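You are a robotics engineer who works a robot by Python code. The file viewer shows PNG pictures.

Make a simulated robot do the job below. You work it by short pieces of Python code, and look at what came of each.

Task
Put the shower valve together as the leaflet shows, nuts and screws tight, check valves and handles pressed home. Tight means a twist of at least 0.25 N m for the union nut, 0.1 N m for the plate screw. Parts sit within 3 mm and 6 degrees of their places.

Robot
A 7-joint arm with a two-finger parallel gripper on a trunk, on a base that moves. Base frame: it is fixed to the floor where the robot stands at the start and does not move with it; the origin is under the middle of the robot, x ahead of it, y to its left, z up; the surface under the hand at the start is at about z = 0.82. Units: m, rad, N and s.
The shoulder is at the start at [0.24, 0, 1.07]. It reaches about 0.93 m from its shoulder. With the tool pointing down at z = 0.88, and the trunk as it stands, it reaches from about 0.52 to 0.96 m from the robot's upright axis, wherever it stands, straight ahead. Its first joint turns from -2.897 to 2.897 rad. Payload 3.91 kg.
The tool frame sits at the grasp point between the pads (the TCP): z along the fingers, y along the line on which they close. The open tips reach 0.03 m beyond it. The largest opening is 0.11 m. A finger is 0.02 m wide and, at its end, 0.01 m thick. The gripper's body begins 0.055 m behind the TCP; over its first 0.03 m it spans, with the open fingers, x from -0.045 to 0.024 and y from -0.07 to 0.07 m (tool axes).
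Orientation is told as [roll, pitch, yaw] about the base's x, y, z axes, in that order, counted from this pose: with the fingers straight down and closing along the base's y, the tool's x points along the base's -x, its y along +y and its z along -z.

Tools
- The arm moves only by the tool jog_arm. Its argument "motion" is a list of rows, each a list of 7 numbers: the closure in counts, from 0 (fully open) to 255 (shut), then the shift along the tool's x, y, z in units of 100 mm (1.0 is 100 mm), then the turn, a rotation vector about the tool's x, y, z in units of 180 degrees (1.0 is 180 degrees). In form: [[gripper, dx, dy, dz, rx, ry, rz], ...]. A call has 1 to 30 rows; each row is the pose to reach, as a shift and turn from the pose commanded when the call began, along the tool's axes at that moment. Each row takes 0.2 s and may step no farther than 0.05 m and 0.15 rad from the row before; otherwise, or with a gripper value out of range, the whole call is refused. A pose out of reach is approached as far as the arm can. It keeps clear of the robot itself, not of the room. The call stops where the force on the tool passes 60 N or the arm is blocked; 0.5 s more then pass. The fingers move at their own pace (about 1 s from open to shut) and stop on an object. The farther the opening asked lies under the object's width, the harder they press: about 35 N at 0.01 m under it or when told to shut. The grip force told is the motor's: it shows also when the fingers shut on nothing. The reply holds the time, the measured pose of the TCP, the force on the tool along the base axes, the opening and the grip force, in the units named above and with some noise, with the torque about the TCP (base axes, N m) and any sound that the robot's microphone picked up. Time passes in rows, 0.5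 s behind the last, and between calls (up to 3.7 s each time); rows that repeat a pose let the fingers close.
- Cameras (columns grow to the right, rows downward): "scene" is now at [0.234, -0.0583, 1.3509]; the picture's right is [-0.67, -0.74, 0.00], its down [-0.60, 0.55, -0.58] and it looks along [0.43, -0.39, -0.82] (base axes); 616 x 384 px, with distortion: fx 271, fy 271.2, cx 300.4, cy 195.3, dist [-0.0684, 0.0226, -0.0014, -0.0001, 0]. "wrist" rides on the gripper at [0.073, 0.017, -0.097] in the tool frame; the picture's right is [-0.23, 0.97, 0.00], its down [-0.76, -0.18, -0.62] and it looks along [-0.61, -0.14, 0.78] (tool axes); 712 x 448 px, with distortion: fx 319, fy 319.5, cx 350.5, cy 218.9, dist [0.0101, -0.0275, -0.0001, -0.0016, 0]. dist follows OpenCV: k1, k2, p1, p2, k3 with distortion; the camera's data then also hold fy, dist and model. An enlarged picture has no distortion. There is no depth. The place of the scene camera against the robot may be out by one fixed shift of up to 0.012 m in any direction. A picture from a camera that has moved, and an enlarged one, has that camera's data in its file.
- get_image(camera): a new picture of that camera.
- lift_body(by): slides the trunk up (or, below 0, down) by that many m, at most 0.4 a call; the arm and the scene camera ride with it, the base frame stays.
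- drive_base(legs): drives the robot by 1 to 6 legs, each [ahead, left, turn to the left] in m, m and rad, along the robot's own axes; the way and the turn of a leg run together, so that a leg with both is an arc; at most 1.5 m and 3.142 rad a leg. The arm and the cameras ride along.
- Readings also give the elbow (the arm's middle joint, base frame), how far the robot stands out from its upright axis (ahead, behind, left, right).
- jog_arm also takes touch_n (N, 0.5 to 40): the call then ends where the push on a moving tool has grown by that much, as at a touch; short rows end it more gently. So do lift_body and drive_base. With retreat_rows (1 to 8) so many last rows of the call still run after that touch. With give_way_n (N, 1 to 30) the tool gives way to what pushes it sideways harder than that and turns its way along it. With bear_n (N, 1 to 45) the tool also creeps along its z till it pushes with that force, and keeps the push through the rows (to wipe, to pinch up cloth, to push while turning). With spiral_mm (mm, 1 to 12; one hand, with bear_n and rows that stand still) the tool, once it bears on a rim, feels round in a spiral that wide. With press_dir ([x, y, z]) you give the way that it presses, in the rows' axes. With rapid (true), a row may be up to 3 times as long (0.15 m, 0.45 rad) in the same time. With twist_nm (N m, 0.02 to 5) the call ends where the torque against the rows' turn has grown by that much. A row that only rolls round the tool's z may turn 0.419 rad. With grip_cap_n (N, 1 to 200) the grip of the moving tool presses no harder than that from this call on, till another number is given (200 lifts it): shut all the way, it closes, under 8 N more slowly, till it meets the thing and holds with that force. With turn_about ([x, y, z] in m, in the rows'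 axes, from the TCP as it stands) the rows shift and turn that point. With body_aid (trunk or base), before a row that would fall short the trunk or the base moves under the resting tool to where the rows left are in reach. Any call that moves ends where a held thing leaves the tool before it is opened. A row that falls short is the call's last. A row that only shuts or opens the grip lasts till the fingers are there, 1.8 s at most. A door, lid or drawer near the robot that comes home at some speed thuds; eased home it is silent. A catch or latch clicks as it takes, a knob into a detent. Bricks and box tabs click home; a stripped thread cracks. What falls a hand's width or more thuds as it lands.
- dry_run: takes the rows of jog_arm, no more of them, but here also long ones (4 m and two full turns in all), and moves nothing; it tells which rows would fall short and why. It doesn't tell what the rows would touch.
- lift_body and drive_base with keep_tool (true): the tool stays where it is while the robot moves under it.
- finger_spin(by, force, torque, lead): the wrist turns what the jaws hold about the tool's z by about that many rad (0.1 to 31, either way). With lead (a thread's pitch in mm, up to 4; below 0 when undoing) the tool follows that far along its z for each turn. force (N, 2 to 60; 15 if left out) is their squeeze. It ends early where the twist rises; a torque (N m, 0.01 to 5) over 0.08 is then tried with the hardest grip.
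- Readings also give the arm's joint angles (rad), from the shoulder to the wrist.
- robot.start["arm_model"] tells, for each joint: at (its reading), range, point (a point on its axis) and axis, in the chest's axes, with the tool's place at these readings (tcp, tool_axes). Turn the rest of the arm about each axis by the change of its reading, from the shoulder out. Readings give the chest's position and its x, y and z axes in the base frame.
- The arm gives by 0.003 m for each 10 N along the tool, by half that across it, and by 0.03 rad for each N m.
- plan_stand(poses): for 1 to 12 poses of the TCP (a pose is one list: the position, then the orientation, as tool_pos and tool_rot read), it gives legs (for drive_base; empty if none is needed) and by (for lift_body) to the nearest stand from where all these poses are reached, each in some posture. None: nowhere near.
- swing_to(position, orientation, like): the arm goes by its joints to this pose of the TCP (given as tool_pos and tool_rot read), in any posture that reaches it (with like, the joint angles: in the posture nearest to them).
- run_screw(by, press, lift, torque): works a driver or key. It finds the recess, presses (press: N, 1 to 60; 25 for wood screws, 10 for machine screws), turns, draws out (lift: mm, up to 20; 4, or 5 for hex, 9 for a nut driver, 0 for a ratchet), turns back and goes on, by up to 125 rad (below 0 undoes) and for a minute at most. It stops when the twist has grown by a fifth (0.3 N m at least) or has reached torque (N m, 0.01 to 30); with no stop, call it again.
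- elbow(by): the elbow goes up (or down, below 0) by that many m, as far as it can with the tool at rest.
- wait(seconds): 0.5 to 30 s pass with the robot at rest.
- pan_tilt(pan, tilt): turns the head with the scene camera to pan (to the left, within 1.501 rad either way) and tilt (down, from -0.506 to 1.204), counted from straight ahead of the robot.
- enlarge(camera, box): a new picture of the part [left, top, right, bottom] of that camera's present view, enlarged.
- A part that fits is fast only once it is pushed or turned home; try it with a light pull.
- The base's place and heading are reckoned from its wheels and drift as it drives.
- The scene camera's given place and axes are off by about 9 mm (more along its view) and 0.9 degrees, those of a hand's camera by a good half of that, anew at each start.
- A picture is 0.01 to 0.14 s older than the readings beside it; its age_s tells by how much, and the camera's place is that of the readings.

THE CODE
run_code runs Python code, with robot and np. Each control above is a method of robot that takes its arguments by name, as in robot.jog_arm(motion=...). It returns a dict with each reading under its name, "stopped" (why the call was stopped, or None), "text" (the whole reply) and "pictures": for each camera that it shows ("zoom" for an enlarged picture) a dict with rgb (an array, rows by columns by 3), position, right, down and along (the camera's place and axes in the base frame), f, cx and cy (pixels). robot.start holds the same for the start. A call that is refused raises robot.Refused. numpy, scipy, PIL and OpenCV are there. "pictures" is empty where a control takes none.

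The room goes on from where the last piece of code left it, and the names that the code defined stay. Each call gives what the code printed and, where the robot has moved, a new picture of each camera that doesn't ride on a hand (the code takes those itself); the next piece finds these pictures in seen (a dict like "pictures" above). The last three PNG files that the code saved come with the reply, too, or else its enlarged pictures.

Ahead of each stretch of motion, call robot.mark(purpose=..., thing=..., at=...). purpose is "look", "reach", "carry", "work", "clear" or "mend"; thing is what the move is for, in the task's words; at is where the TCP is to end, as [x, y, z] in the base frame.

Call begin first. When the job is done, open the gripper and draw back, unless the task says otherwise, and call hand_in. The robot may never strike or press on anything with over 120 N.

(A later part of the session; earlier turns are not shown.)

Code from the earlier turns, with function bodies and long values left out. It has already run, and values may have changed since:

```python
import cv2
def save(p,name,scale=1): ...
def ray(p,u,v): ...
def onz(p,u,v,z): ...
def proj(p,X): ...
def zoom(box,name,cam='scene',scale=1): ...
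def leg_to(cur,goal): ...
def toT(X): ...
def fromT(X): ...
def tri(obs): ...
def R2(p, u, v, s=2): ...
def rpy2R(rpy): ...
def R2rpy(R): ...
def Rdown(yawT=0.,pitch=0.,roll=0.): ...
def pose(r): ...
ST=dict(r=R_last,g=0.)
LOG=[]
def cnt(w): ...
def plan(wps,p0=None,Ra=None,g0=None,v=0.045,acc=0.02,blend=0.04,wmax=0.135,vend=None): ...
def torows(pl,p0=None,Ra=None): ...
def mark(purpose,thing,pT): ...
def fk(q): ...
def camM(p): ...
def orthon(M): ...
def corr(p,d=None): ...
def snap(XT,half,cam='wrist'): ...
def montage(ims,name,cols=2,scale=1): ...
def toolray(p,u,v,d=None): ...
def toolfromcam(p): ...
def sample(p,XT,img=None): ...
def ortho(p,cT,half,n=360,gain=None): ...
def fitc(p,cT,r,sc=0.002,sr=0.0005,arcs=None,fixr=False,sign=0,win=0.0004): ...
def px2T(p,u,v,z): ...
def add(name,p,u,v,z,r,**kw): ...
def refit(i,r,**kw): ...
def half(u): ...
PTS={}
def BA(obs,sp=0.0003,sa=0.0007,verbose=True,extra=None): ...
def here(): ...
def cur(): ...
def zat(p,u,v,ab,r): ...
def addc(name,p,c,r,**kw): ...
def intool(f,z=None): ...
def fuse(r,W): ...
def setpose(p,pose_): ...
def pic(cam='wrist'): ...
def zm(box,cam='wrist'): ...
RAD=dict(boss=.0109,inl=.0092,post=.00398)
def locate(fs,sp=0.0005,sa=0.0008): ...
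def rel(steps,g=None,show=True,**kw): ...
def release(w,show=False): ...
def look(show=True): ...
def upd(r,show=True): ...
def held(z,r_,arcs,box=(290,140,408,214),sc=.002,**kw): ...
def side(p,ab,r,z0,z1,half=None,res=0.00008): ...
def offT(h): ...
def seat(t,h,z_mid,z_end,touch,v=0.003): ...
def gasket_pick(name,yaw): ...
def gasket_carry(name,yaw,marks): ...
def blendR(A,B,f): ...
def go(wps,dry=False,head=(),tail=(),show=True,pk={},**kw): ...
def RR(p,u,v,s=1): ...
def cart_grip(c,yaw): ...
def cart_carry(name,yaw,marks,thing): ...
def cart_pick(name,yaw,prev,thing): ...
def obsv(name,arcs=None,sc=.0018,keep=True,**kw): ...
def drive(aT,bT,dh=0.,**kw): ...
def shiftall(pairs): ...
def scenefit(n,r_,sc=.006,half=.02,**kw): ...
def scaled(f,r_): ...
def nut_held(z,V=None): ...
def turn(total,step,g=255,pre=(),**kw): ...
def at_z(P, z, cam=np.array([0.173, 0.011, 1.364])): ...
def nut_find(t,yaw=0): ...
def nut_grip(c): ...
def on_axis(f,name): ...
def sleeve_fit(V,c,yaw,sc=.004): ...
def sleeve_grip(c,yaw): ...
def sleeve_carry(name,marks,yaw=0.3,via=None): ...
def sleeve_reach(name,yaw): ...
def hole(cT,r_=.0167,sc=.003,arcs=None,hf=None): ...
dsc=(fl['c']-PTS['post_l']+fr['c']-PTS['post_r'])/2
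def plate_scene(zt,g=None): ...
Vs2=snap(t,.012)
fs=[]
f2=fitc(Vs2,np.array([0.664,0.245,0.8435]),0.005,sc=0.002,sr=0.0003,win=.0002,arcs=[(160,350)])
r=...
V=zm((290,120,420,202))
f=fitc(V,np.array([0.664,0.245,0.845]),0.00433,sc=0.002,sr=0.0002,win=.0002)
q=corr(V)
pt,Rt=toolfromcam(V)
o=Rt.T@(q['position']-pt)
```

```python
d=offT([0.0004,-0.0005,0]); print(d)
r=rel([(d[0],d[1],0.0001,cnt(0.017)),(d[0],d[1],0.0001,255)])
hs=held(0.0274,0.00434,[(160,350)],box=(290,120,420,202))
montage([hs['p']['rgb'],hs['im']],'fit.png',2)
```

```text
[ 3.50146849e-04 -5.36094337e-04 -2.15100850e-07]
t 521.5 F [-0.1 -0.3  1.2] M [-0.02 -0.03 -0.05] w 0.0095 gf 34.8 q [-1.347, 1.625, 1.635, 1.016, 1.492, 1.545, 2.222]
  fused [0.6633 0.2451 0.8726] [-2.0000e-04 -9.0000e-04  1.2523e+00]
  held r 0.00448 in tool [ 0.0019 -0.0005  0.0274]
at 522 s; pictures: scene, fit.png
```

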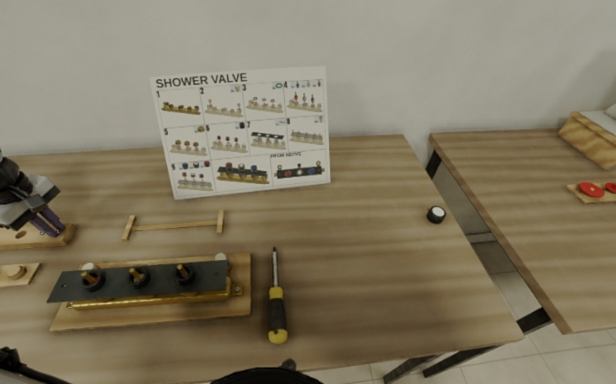

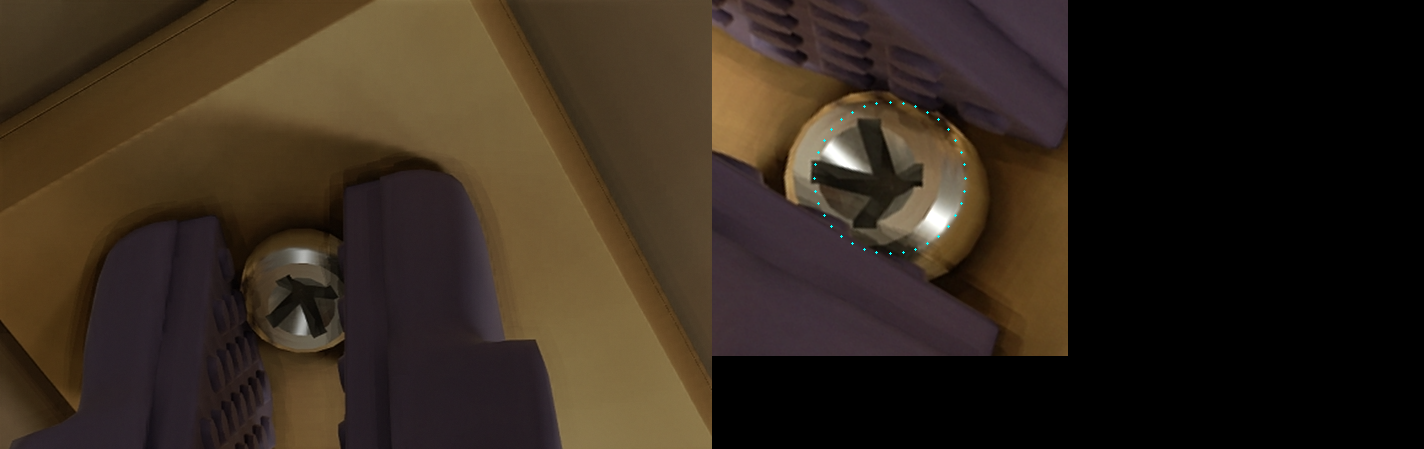

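```python
p=toT(cur()[0]); P=PTS['post_l']
mark('carry','plate screw',[P[0],P[1],0.945])
r=go([([p[0],p[1],0.915],),([p[0]-0.04,p[1]-0.03,0.975],),([P[0]+0.01,P[1]+0.008,0.982],),([P[0],P[1],0.966],)],pk=dict(v=0.035,acc=0.008,blend=0.018,vend=0.004))
V=zm((270,90,430,190))
save(V,'V.png',2); save(ST['wrist'],'w.png',1)
Vsc=snap([P[0],P[1],0.92],0.035,'scene'); save(Vsc,'Vsc.png',1)
```

```text
t 524.5 F [-1.1 -0.   0.1] M [0.01 0.01 0.  ] w 0.0095 gf 35.0 q [-1.923, 1.773, 1.438, 1.93, 1.335, 1.621, 1.861]
  fused [0.4924 0.1176 0.9652] [-1.0000e-04 -8.0000e-04  1.2528e+00]
at 524 s; pictures: scene, V.png, w.png, Vsc.png
```

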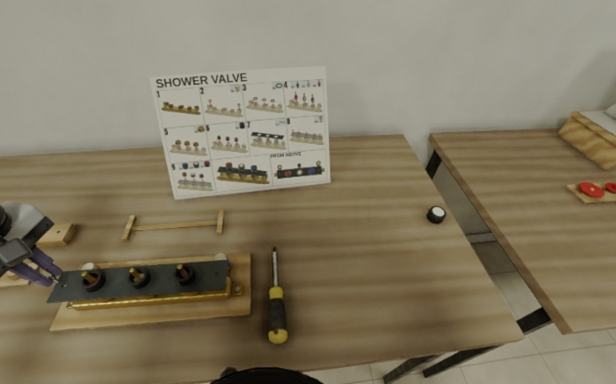

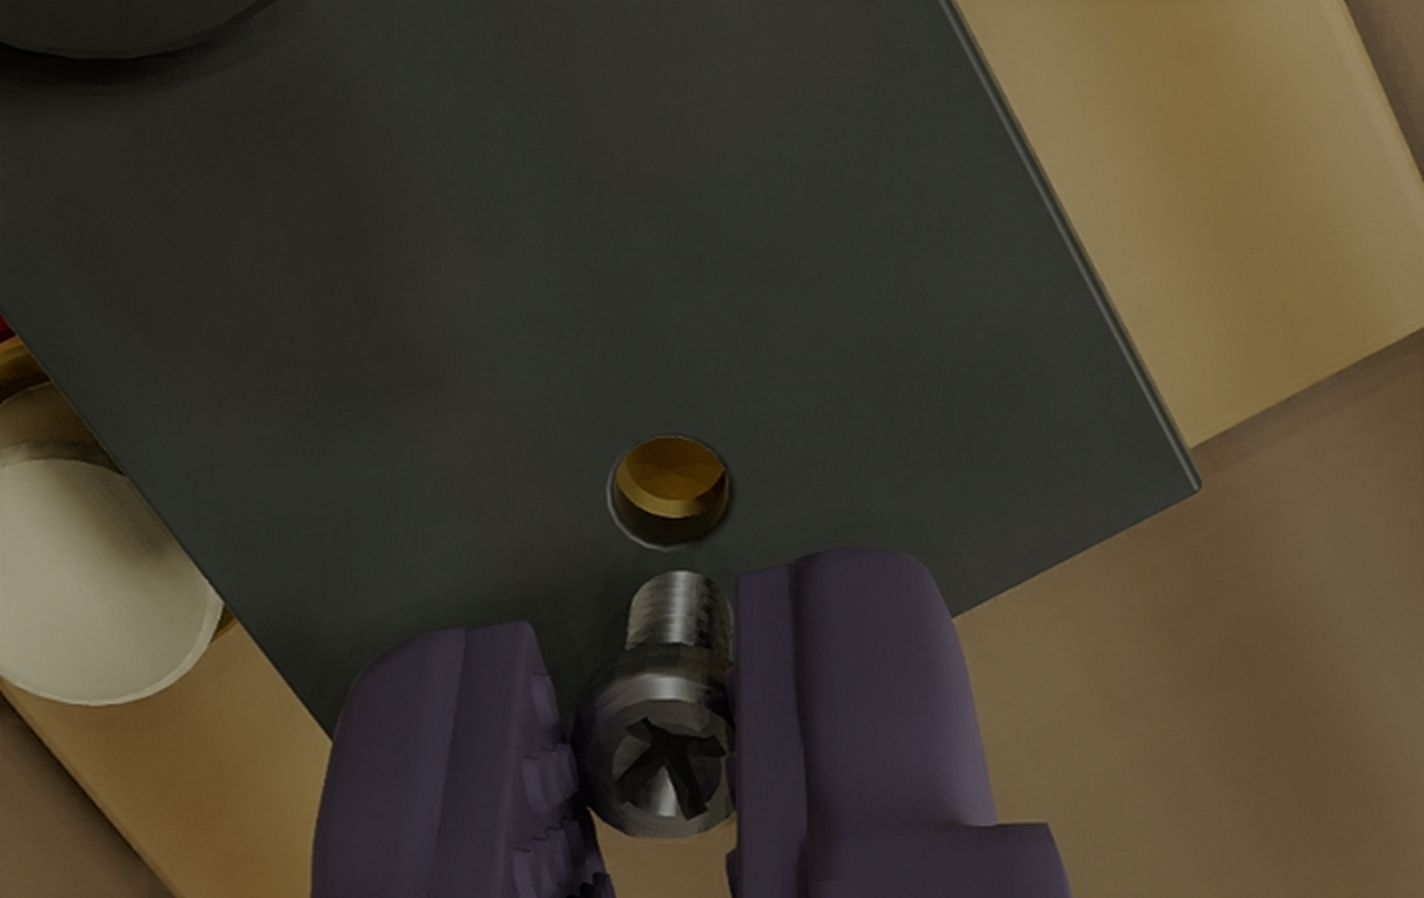

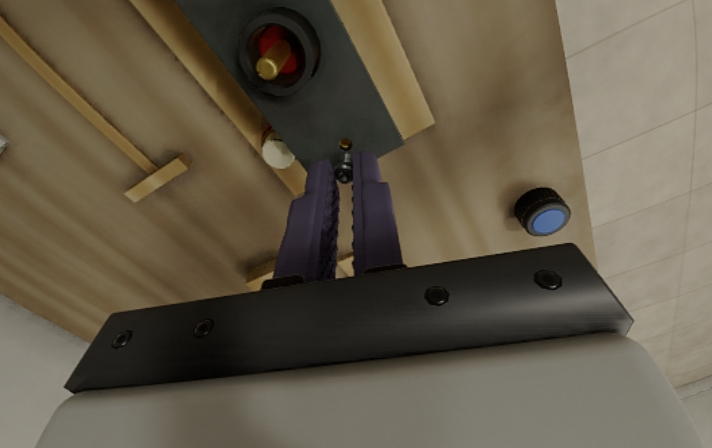

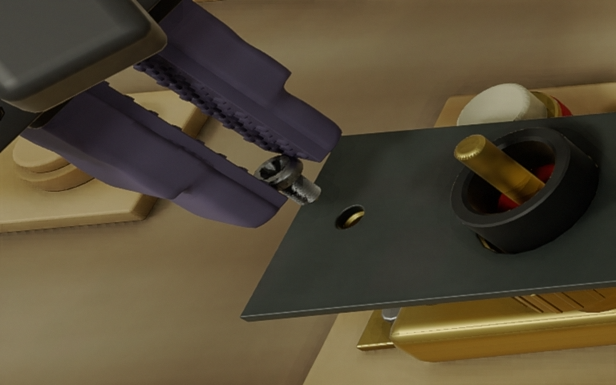

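```python
pt,Rt=cur()
Vw=zm((290,122,410,197))
fh=fitc(Vw,np.array([P[0],P[1],0.903]),0.0036,sr=.0003,sc=.002,win=.00015); print('hole',fh['c'].round(4),fh['r'],fh['err'])
pic('scene'); Vc=snap([P[0],P[1],0.92],0.02,'scene')
def overlay(p,circles,scale=2):
    q=corr(p); im=cv2.resize(p['rgb'],None,fx=scale,fy=scale,interpolation=cv2.INTER_CUBIC)
    im=np.ascontiguousarray(np.clip(255*(im/255.)**0.7*1.15,0,255).astype(np.uint8))
    for C,ax,rad,col in circles:
        e1=np.cross(ax,[1,0,0.01]); e1/=np.linalg.norm(e1); e2=np.cross(ax,e1)
        for t in np.radians(np.arange(0,360,12)):
            u,v=proj(q,C+rad*(np.cos(t)*e1+np.sin(t)*e2))[0]
            cv2.circle(im,(int(round((u+.5)*scale-.5)),int(round((v+.5)*scale-.5))),1,col,-1)
    return im
def screwmodel(h,tip,pt,Rt,d=np.zeros(3)):
    A=pt+Rt@np.array(h)+d; B=pt+Rt@np.array(tip)+d; ax=(B-A)/np.linalg.norm(B-A)
    return [(A,ax,0.00434,(0,255,255)),(A+ax*0.0047,ax,0.0055,(255,255,0)),(B,ax,0.003,(255,0,255))]
print(dsc)
m=screwmodel([0.0004,-0.0003,0.0274],[0.0004,-0.0003,0.0441],pt,Rt)
save({'rgb':overlay(Vw,m+[(fromT(fh['c']),np.array([0,0,1.]),fh['r'],(0,255,0))])},'ow.png')
m=screwmodel([0.0004,-0.0003,0.0274],[0.0004,-0.0003,0.0441],pt,Rt,fromT(dsc))
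save({'rgb':overlay(Vc,m+[(fromT(fh['c']+dsc),np.array([0,0,1.]),fh['r'],(0,255,0))])},'oc.png')
```

```text
hole [0.4933 0.1176 0.903 ] 0.0036788173058128065 0.02266927978105998
[ 4.40394917e-05 -7.89527817e-04  0.00000000e+00]
at 524 s; pictures: ow.png, oc.png
```

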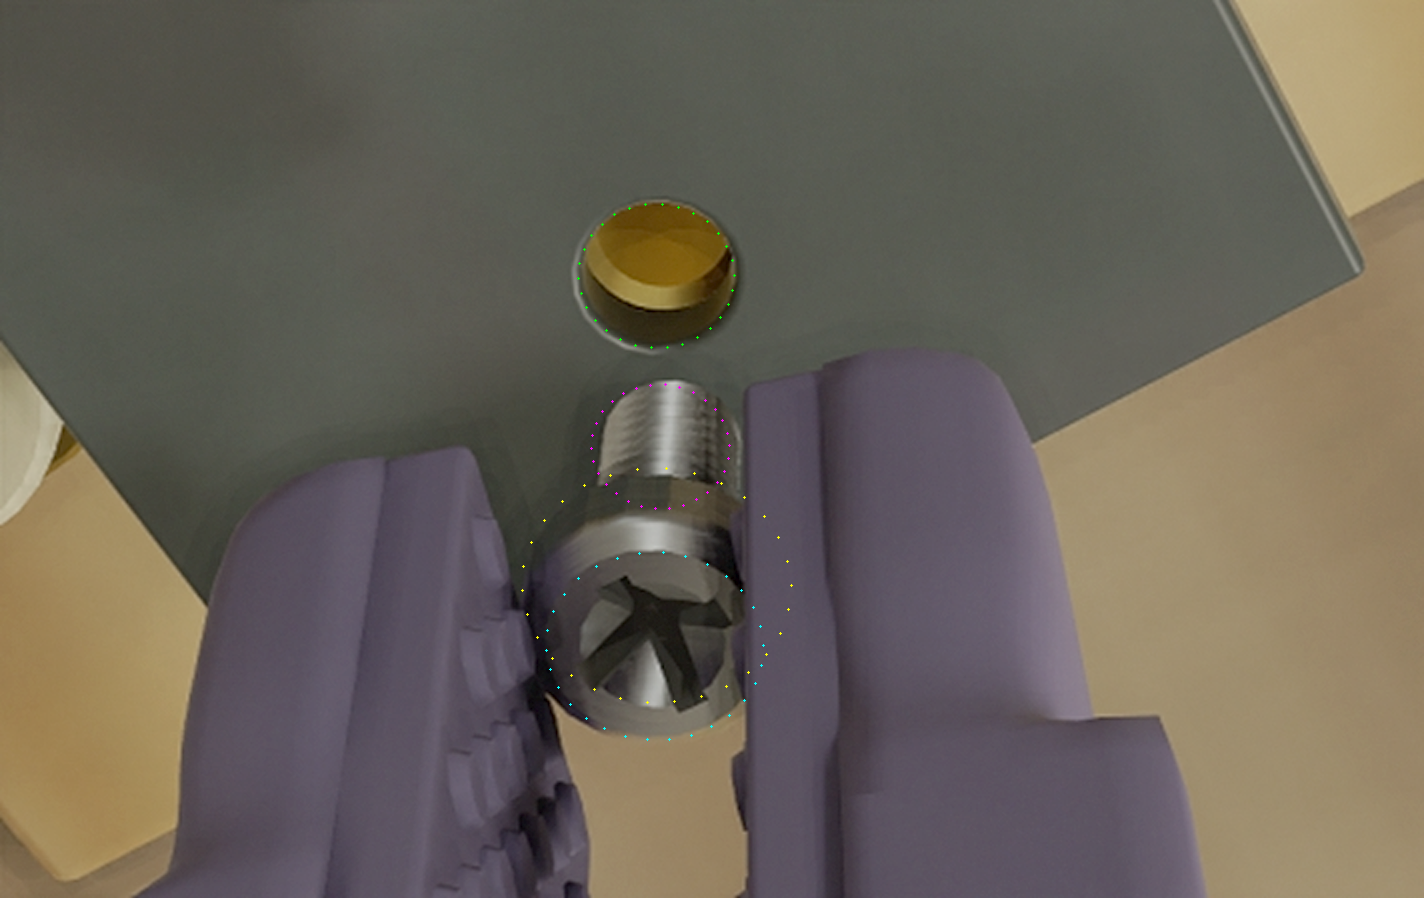

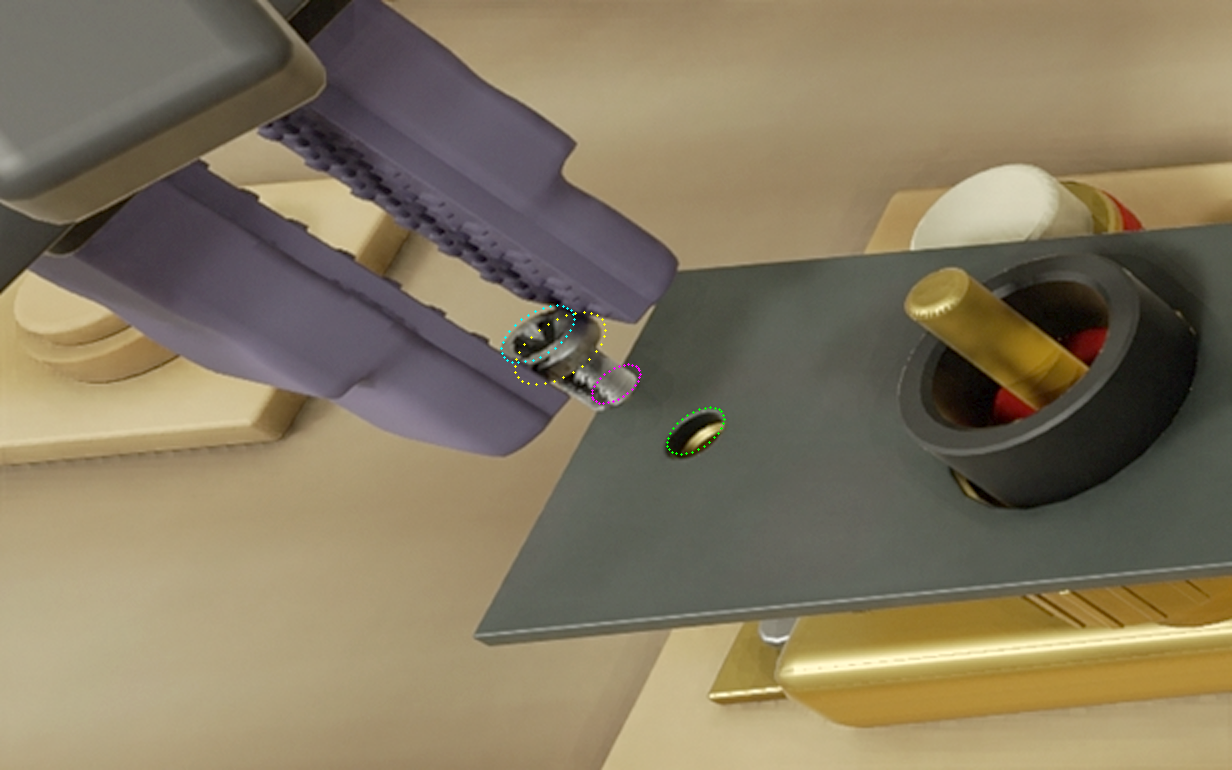

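```python
htip=[0.0004,0.0001,0.0441]
tgt=np.array([0.4932,0.1175])
o=offT(htip); print(o, tgt-o[:2], toT(cur()[0]))
r=go([([tgt[0]-o[0],tgt[1]-o[1],0.954],),([tgt[0]-o[0],tgt[1]-o[1],0.938],)],pk=dict(v=0.003,acc=0.003,blend=0.002,vend=0.0015),touch_n=3.5)
Vw=zm((290,122,410,197)); pt,Rt=cur()
m=screwmodel([0.0004,-0.0003,0.0274],htip,pt,Rt)
save({'rgb':overlay(Vw,m+[(fromT(fh['c']),np.array([0,0,1.]),fh['r'],(0,255,0))])},'ow.png')
pic('scene'); Vc=snap([P[0],P[1],0.91],0.02,'scene'); save({'rgb':overlay(Vc,[])},'oc.png')
```

```text
[-0.00020418 -0.00031741 -0.04410031] [0.49340418 0.11781741] [0.49240342 0.11761223 0.96522767]
t 527.2 F [-4.3  0.6  0.6] M [-0.02  0.04 -0.04] w 0.0095 gf 34.2 q [-1.92, 1.742, 1.484, 1.946, 1.379, 1.59, 1.854]
   > stopped in row 10: the force on the tool changed by as much as was asked; the commanded pose now lies on the row's line, as far along as the tool got
  fused [0.4928 0.117  0.9398] [2.8000e-03 3.0000e-04 1.2527e+00]
at 527 s; pictures: scene, ow.png, oc.png
```

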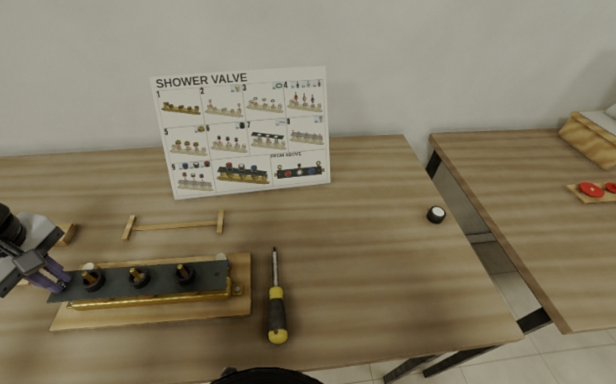

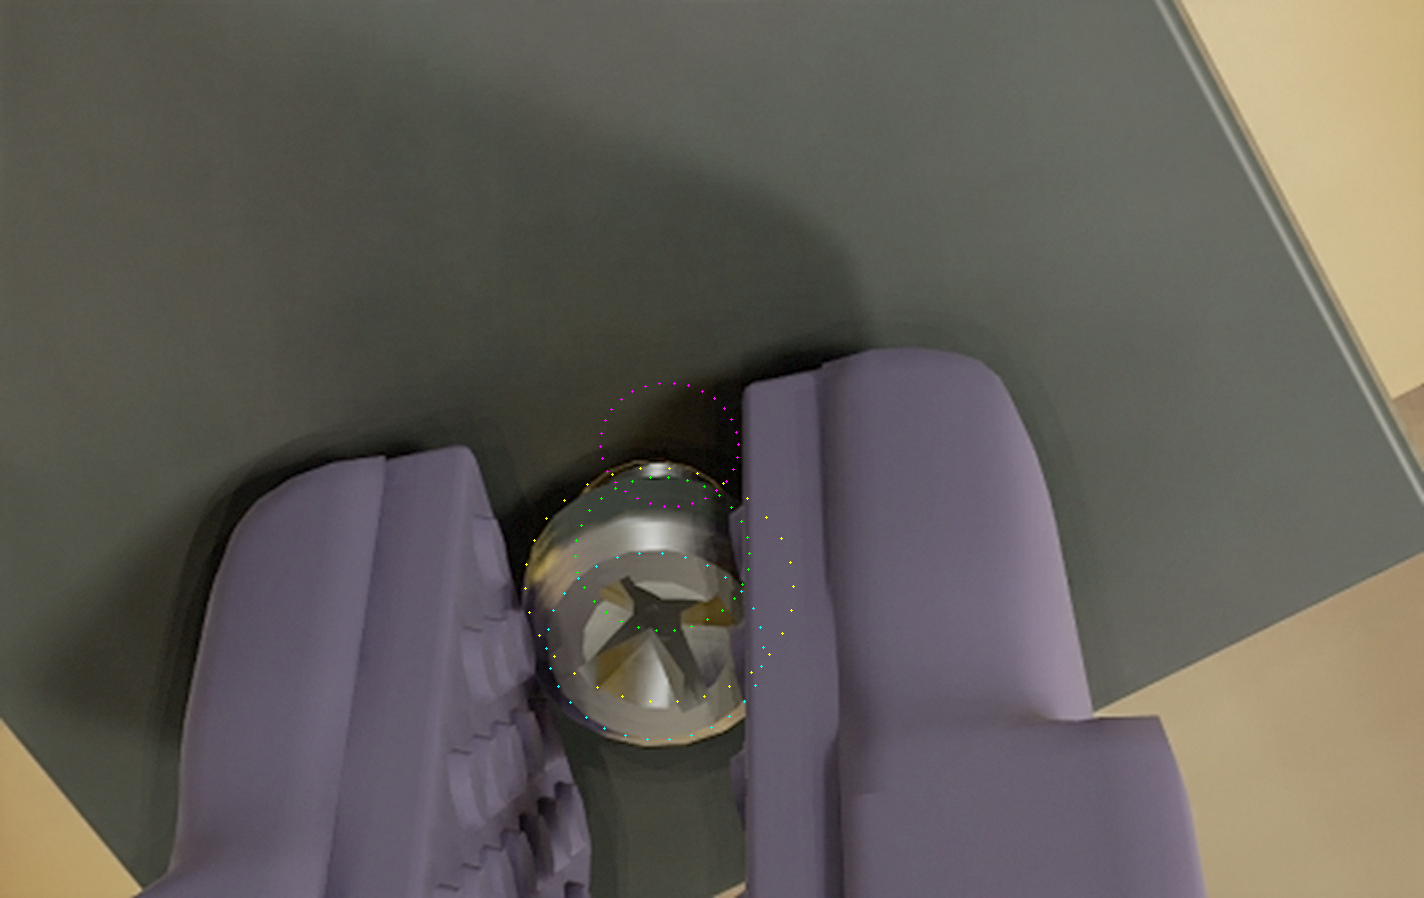

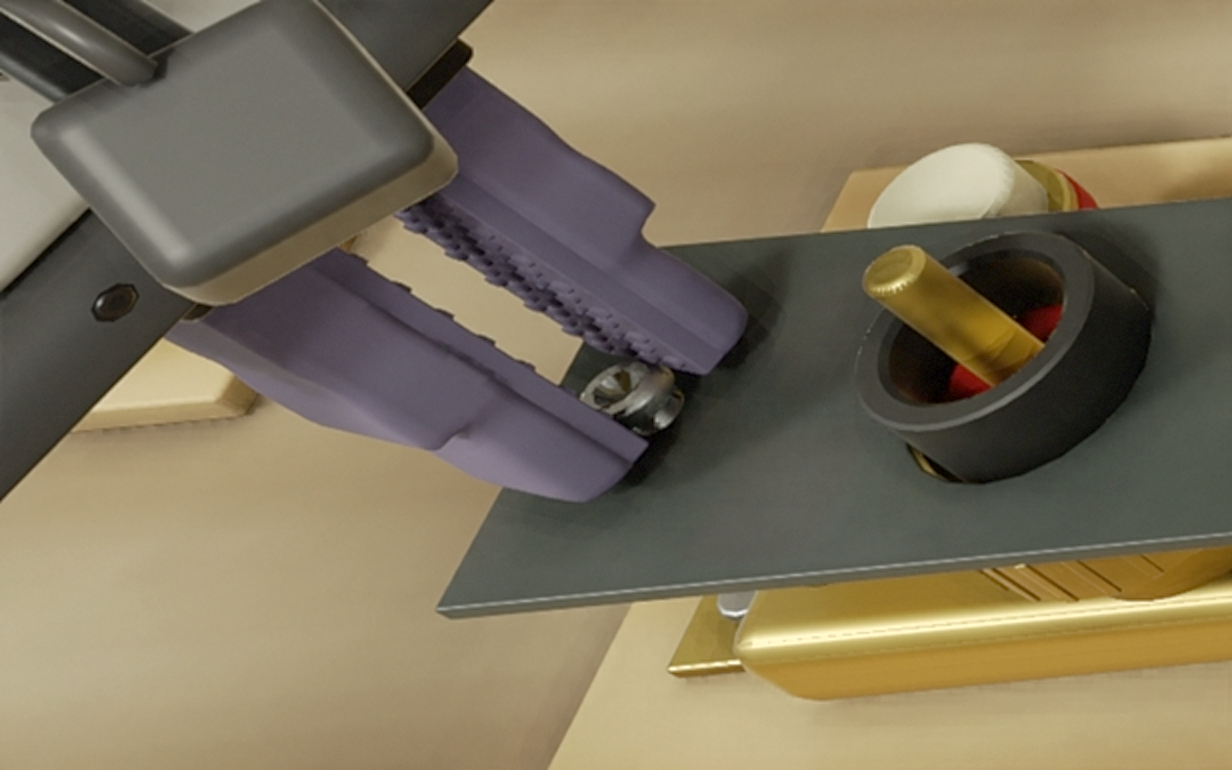

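```python
r=rel([(-0.0005,0,0),(-0.0005,0,-0.0008),(-0.0005,0,-0.0016),(-0.0005,0,-0.0024)],touch_n=5)
Vw=zm((290,122,410,197)); pt,Rt=cur()
m=screwmodel([0.0004,-0.0003,0.0274],htip,pt,Rt)
save({'rgb':overlay(Vw,m[:2])},'ow.png')
```

```text
t 528.1 F [-2.9 -0.3  5. ] M [ 0.03  0.1  -0.02] w 0.0095 gf 35.3 q [-1.92, 1.742, 1.485, 1.946, 1.381, 1.59, 1.854]
  fused [0.4927 0.1171 0.9398] [ 3.2000e-03 -2.0000e-04  1.2528e+00]
at 528 s; pictures: scene, ow.png
```

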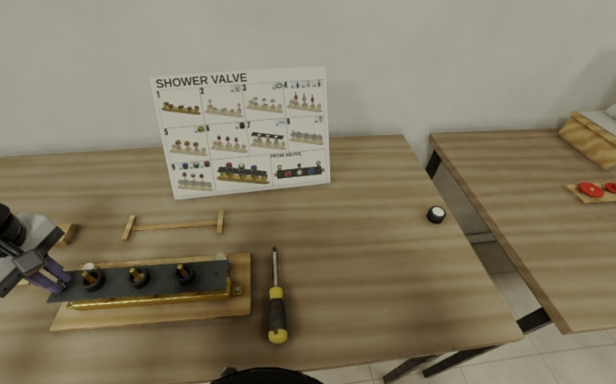

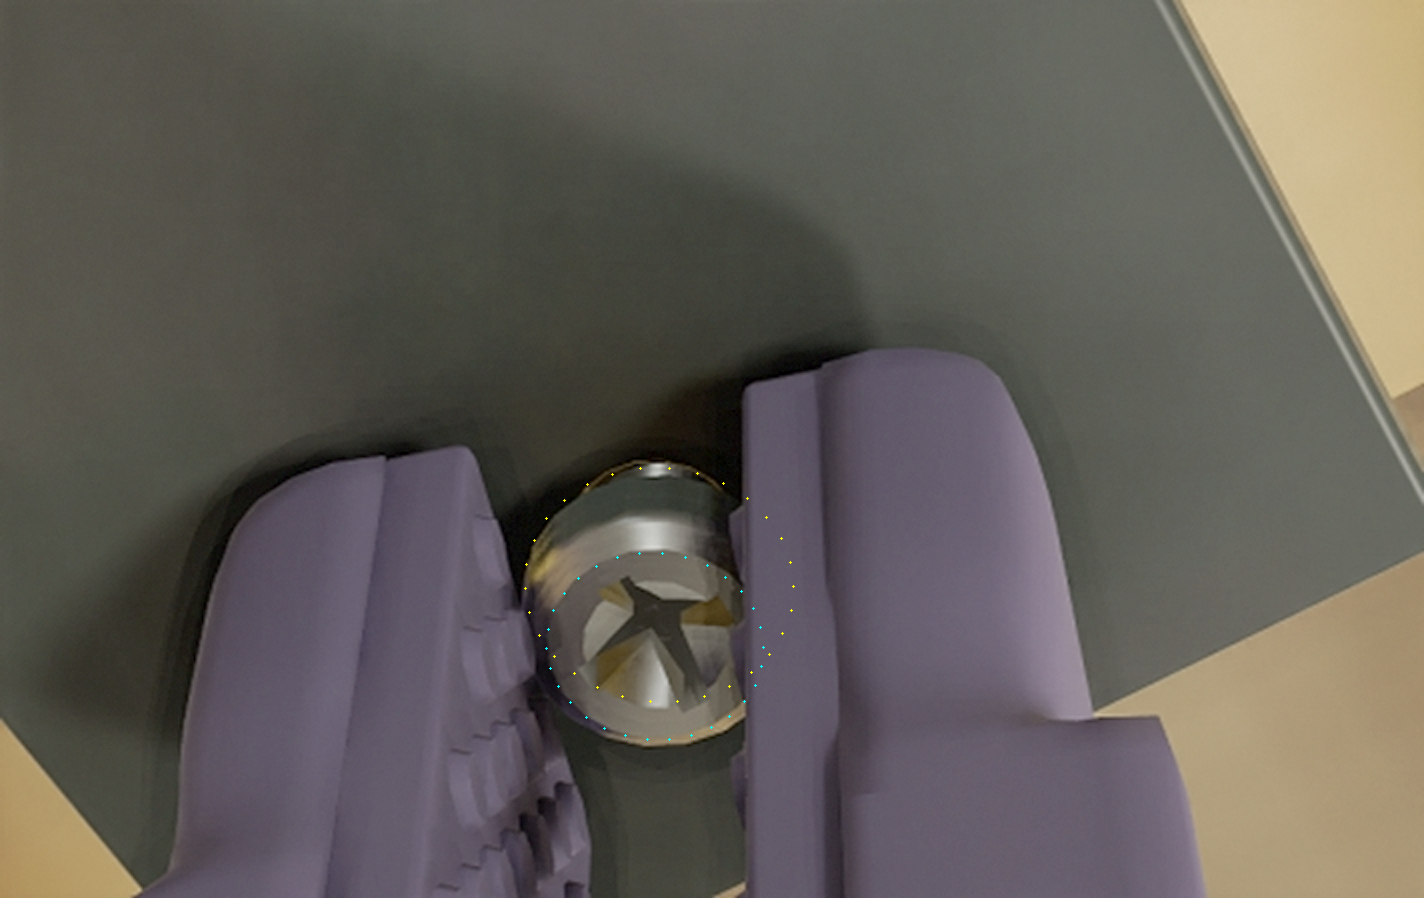

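```python
def spin(**kw):
    r=robot.finger_spin(**kw); upd(r); look(); ST['Rc']=cur()[1]; ST['g']=cnt(r['gripper_width']); return r
mark('work','plate screw',[0.4927,0.1171,0.936])
r=spin(by=14,force=35,torque=0.18,lead=0.5)
Vw=zm((280,122,410,204)); pt,Rt=cur()
save({'rgb':overlay(Vw,[])},'ow.png')
pic('scene'); Vc=snap([P[0],P[1],0.91],0.02,'scene'); save({'rgb':overlay(Vc,[])},'oc.png')
```

```text
t 592.4 F [-0.2  0.4  0. ] M [0.02 0.03 0.01] w 0.0169 gf 0.1 q [-1.927, 1.691, 1.45, 1.965, 1.424, 1.623, 2.557]
   > mean force: [-0.05, -0.27, 0.24]
   > fingers rolled: 13.265
   > strokes: 9
  fused [0.4918 0.1161 0.9388] [ 0.003  -0.0161  0.5342]
at 592 s; pictures: scene, ow.png, oc.png
```

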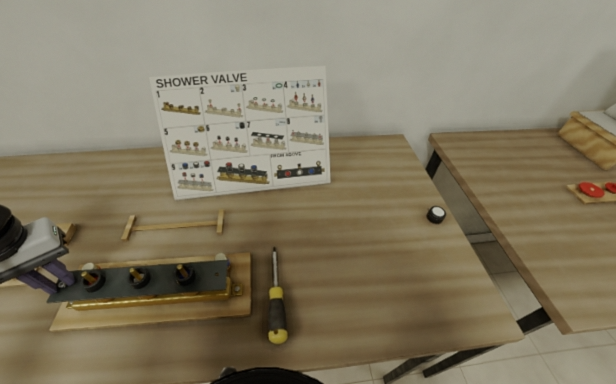

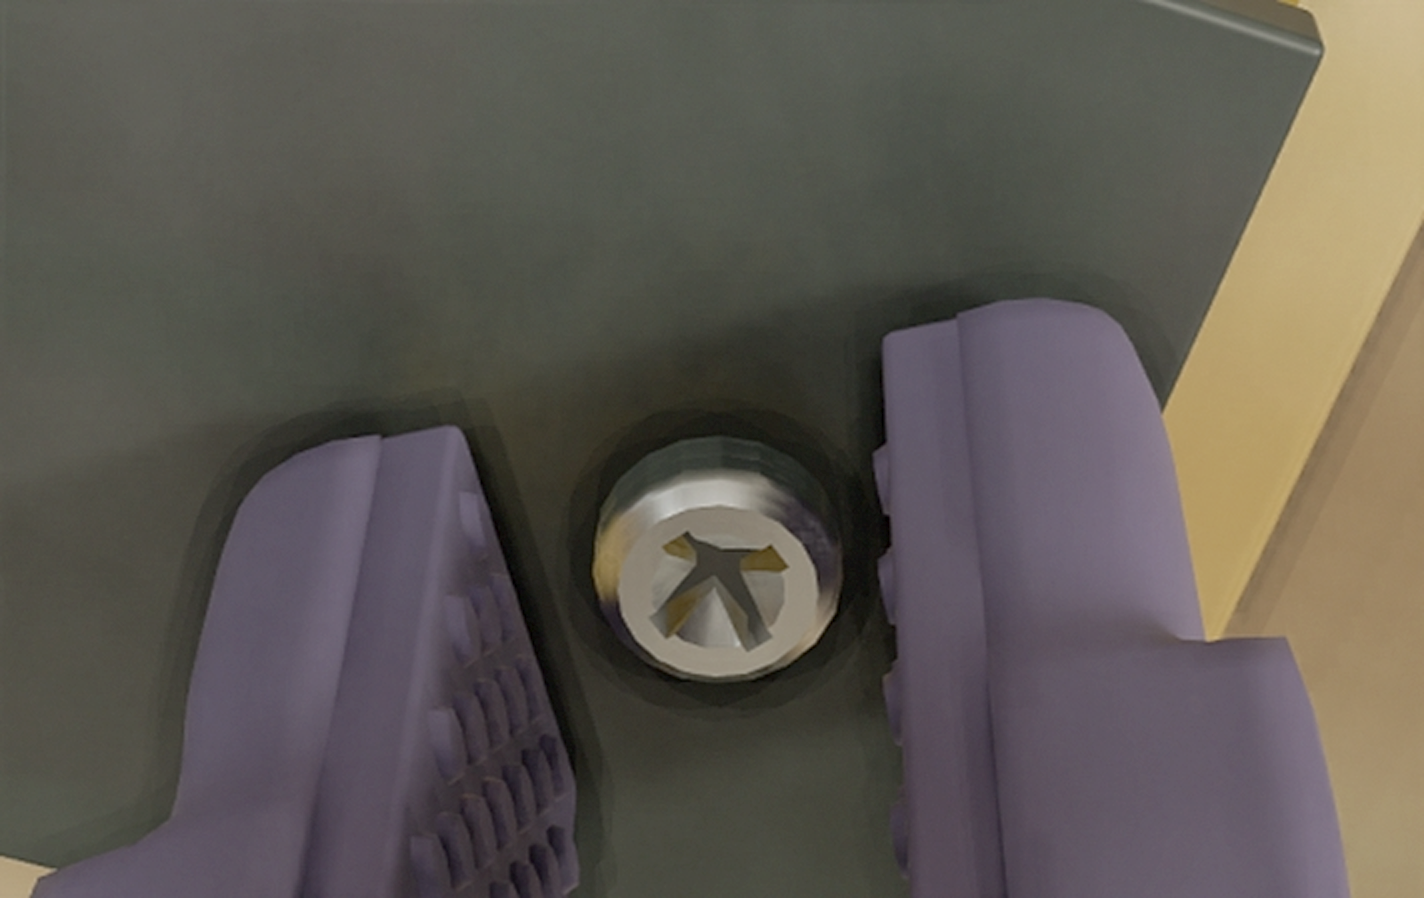

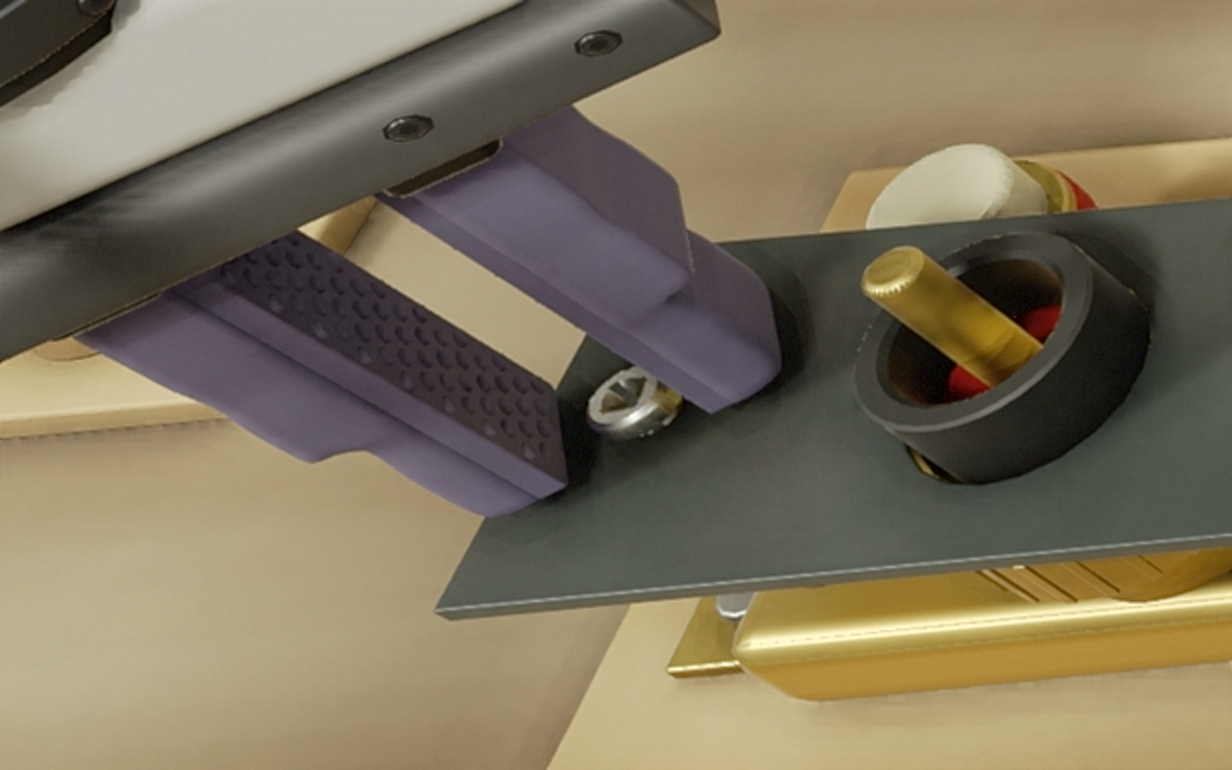

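```python
def headfit(P,z,show=True):
    Vw=snap([P[0],P[1],z],0.012); pic('scene'); Vc=snap([P[0],P[1],z],0.012,'scene')
    fw=fitc(Vw,np.array([P[0],P[1],z]),0.00434,sc=0.0025,sr=0.00015,win=.00015)
    fc=fitc(Vc,np.array([P[0],P[1],z])+dsc,0.00434,sc=0.003,sr=0.0001,win=.0002)
    ow=toT(corr(Vw)['position']); oc=toT(corr(Vc)['position'])-dsc
    dw=fw['c']-ow; dc=fc['c']-dsc-oc
    X,e=tri([(ow,dw/np.linalg.norm(dw)),(oc,dc/np.linalg.norm(dc))])
    print('wrist',fw['c'].round(4),round(fw['r'],5),'scene',(fc['c']-dsc).round(4),round(fc['r'],5),'tri',X.round(4),np.round(e,5))
    for n,o,d in (('w',ow,dw),('s',oc,dc)):
        s=((P[:2]-o[:2])@d[:2])/(d[:2]@d[:2]); print(' on axis',n,(o+s*d).round(4))
    print(' in tool',intool(fw).round(4))
    if show: montage([fw['im'],fc['im']],'fit.png',2,2)
    return fw,fc
fw,fc=headfit(np.array([0.4928,0.1172]),0.9103)
```

```text
wrist [0.4925 0.1163 0.9103] 0.00436 scene [0.4921 0.1172 0.9103] 0.0044 tri [0.4915 0.116  0.9117] [0.00011 0.00011]
 on axis w [0.493  0.1164 0.9094]
 on axis s [0.4923 0.1175 0.91  ]
 in tool [-0.0002 -0.0003  0.0285]
at 592 s; pictures: fit.png
```

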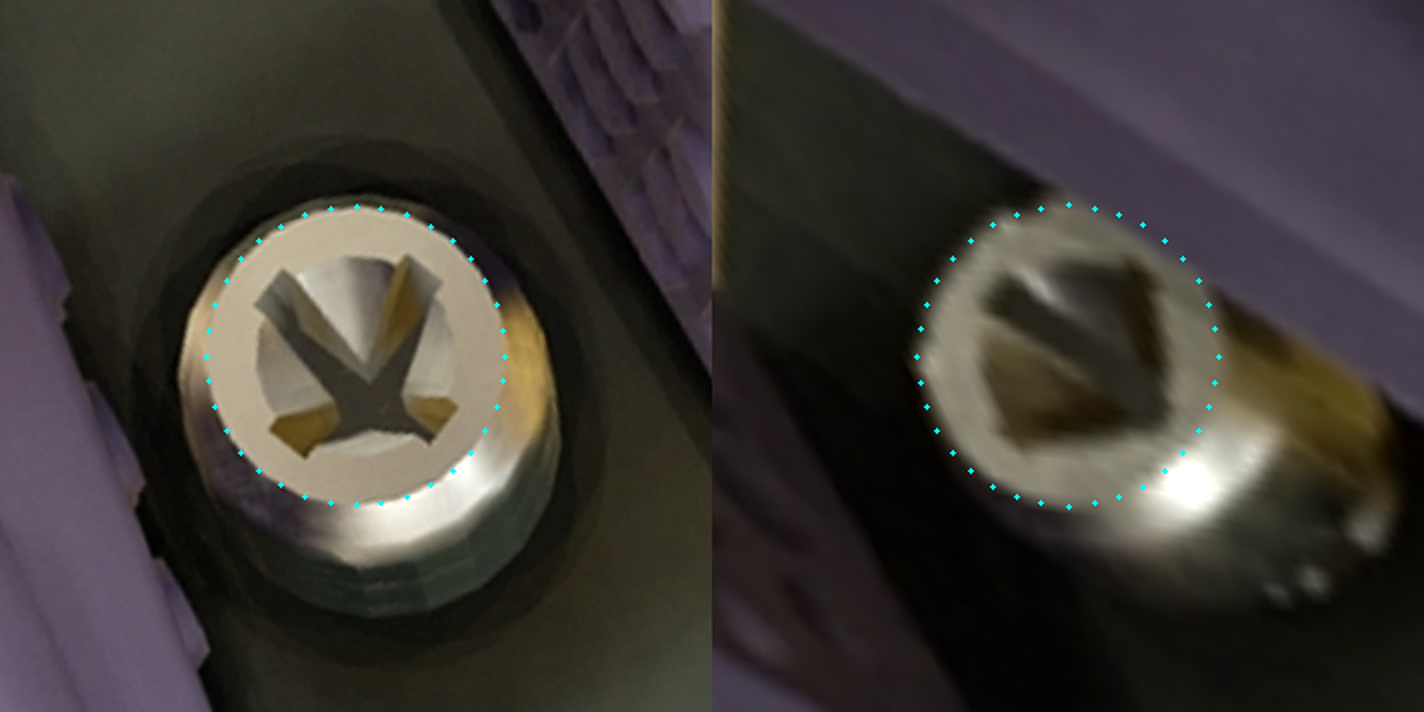

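```python
r=spin(by=20,force=35,torque=0.18,lead=1.05)
fw,fc=headfit(np.array([0.4928,0.1172]),0.908)
Vw=zm((280,122,410,204)); save({'rgb':overlay(Vw,[])},'ow.png')
Vc=snap([P[0],P[1],0.91],0.02,'scene'); save({'rgb':overlay(Vc,[])},'oc.png')
```

```text
t 667.3 F [ 0.9 -0.1  0.1] M [ 0.01  0.01 -0.01] w 0.0158 gf 0.0 q [-1.923, 1.651, 1.426, 1.962, 1.445, 1.656, 2.567]
   > mean force: [-0.16, -0.01, 0.05]
   > fingers rolled: 18.151
   > strokes: 8
   > stopped: the twist at the wrist rose to the torque asked for
  fused [0.4922 0.1162 0.9352] [-0.0065 -0.0154  0.5232]
wrist [0.4923 0.1163 0.908 ] 0.00432 scene [0.4917 0.1168 0.908 ] 0.00426 tri [0.4914 0.1161 0.9089] [0.00023 0.00023]
 on axis w [0.493  0.1164 0.9068]
 on axis s [0.4922 0.1176 0.907 ]
 in tool [0.0003 0.0001 0.0272]
at 667 s; pictures: scene, fit.png, ow.png, oc.png
```

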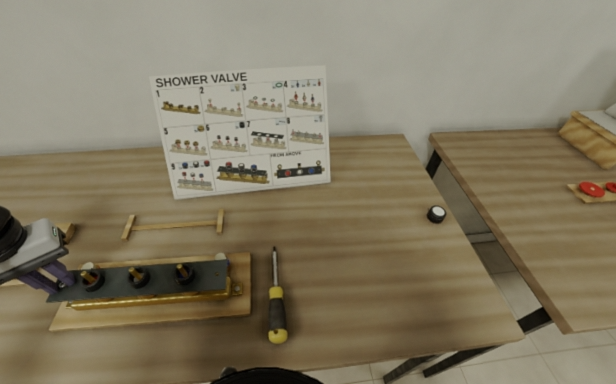

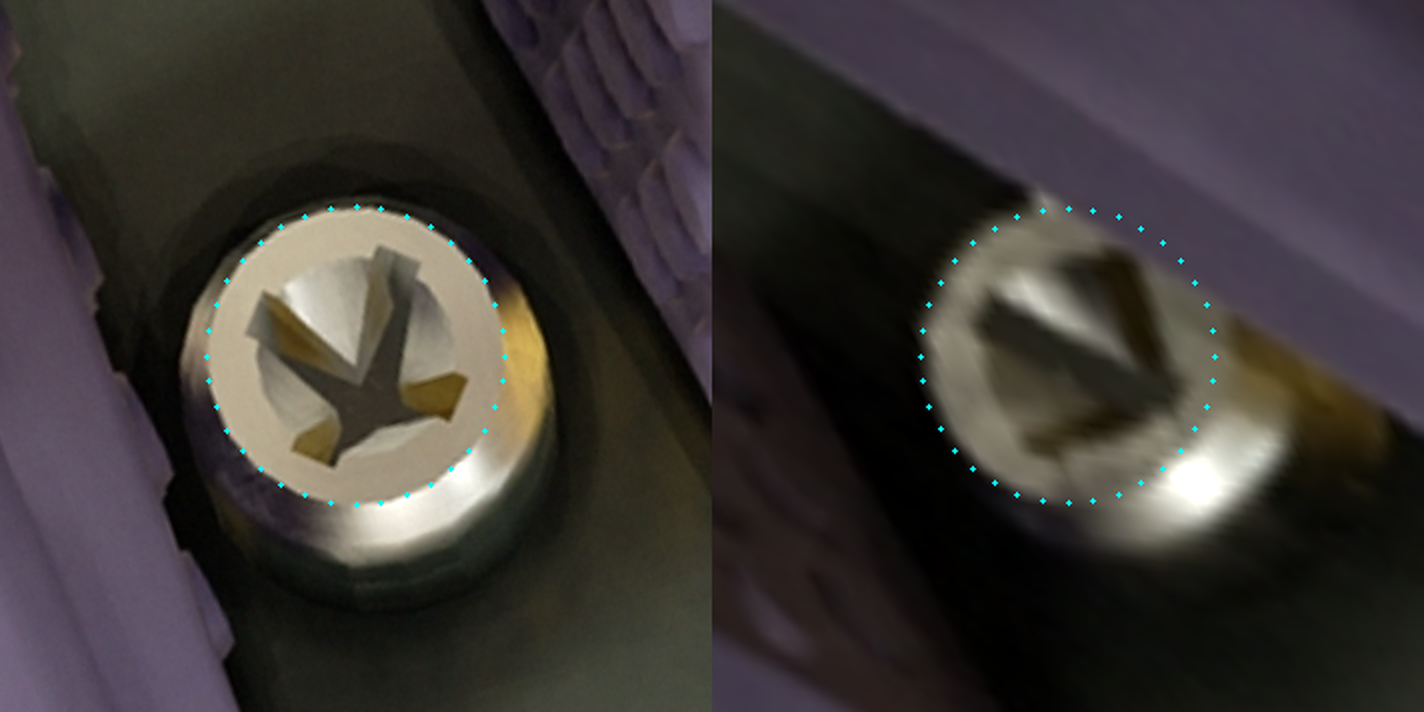

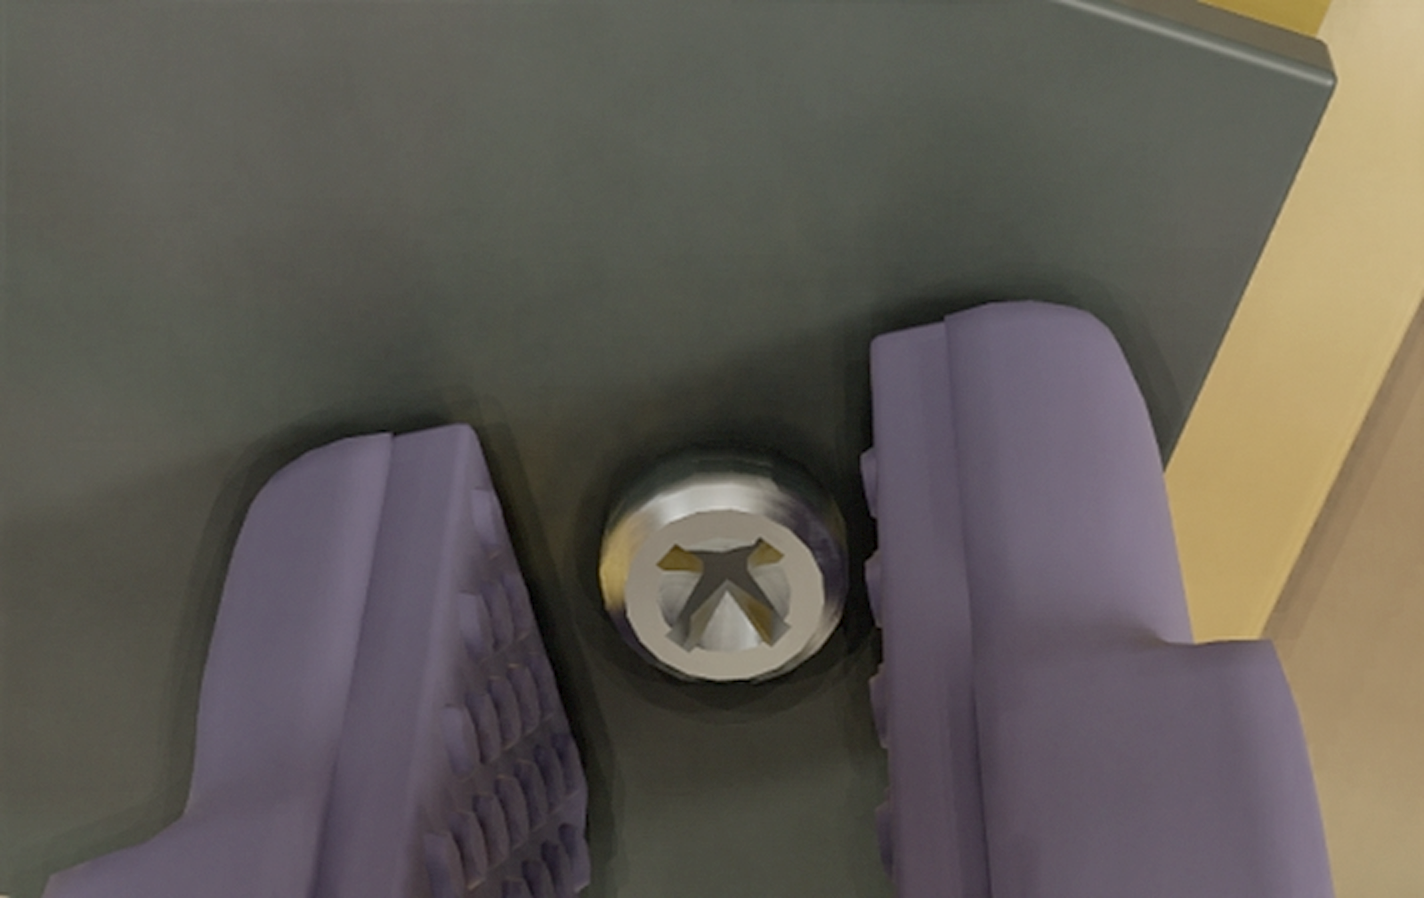

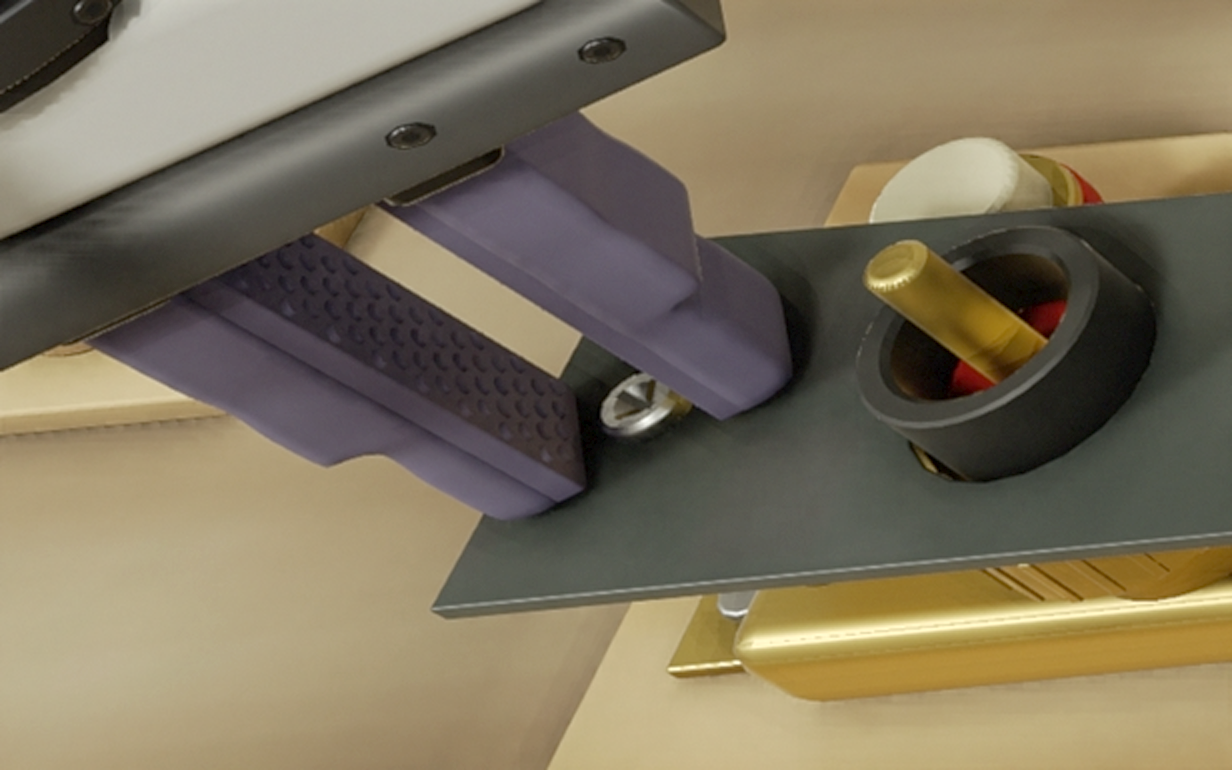

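```python
p=toT(cur()[0]); S=np.array([0.6645,0.2803])
mark('reach','plate screw',[S[0],S[1],0.8722])
r=go([([p[0],p[1],0.962],None,cnt(0.022)),([S[0]-0.03,S[1]-0.03,0.945],Rdown(1.2),cnt(0.022)),([S[0]-0.0002,S[1]-0.0004,0.905],Rdown(1.25),cnt(0.022)),([S[0]-0.0002,S[1]-0.0004,0.884],None,cnt(0.022))],pk=dict(v=0.035,acc=0.012,blend=0.02,vend=0.004))
V=zm((290,120,420,202))
f=fitc(V,np.array([S[0],S[1],0.845]),0.00434,sc=0.003,sr=0.0002,win=.0002); print(f['c'].round(4),f['r'],intool(f).round(4))
montage([V['rgb'],f['im']],'fit.png',2)
```

```text
t 670.0 F [0.2 0.4 0.6] M [-0.03  0.   -0.01] w 0.0216 gf 0.1 q [-1.276, 1.614, 1.587, 0.806, 1.532, 1.588, 2.361]
  fused [0.6642 0.28   0.8841] [ 0.0019 -0.0046  1.2489]
[0.6644 0.2804 0.845 ] 0.004336264297861853 [-0.0003 -0.0002  0.0391]
at 670 s; pictures: scene, fit.png
```

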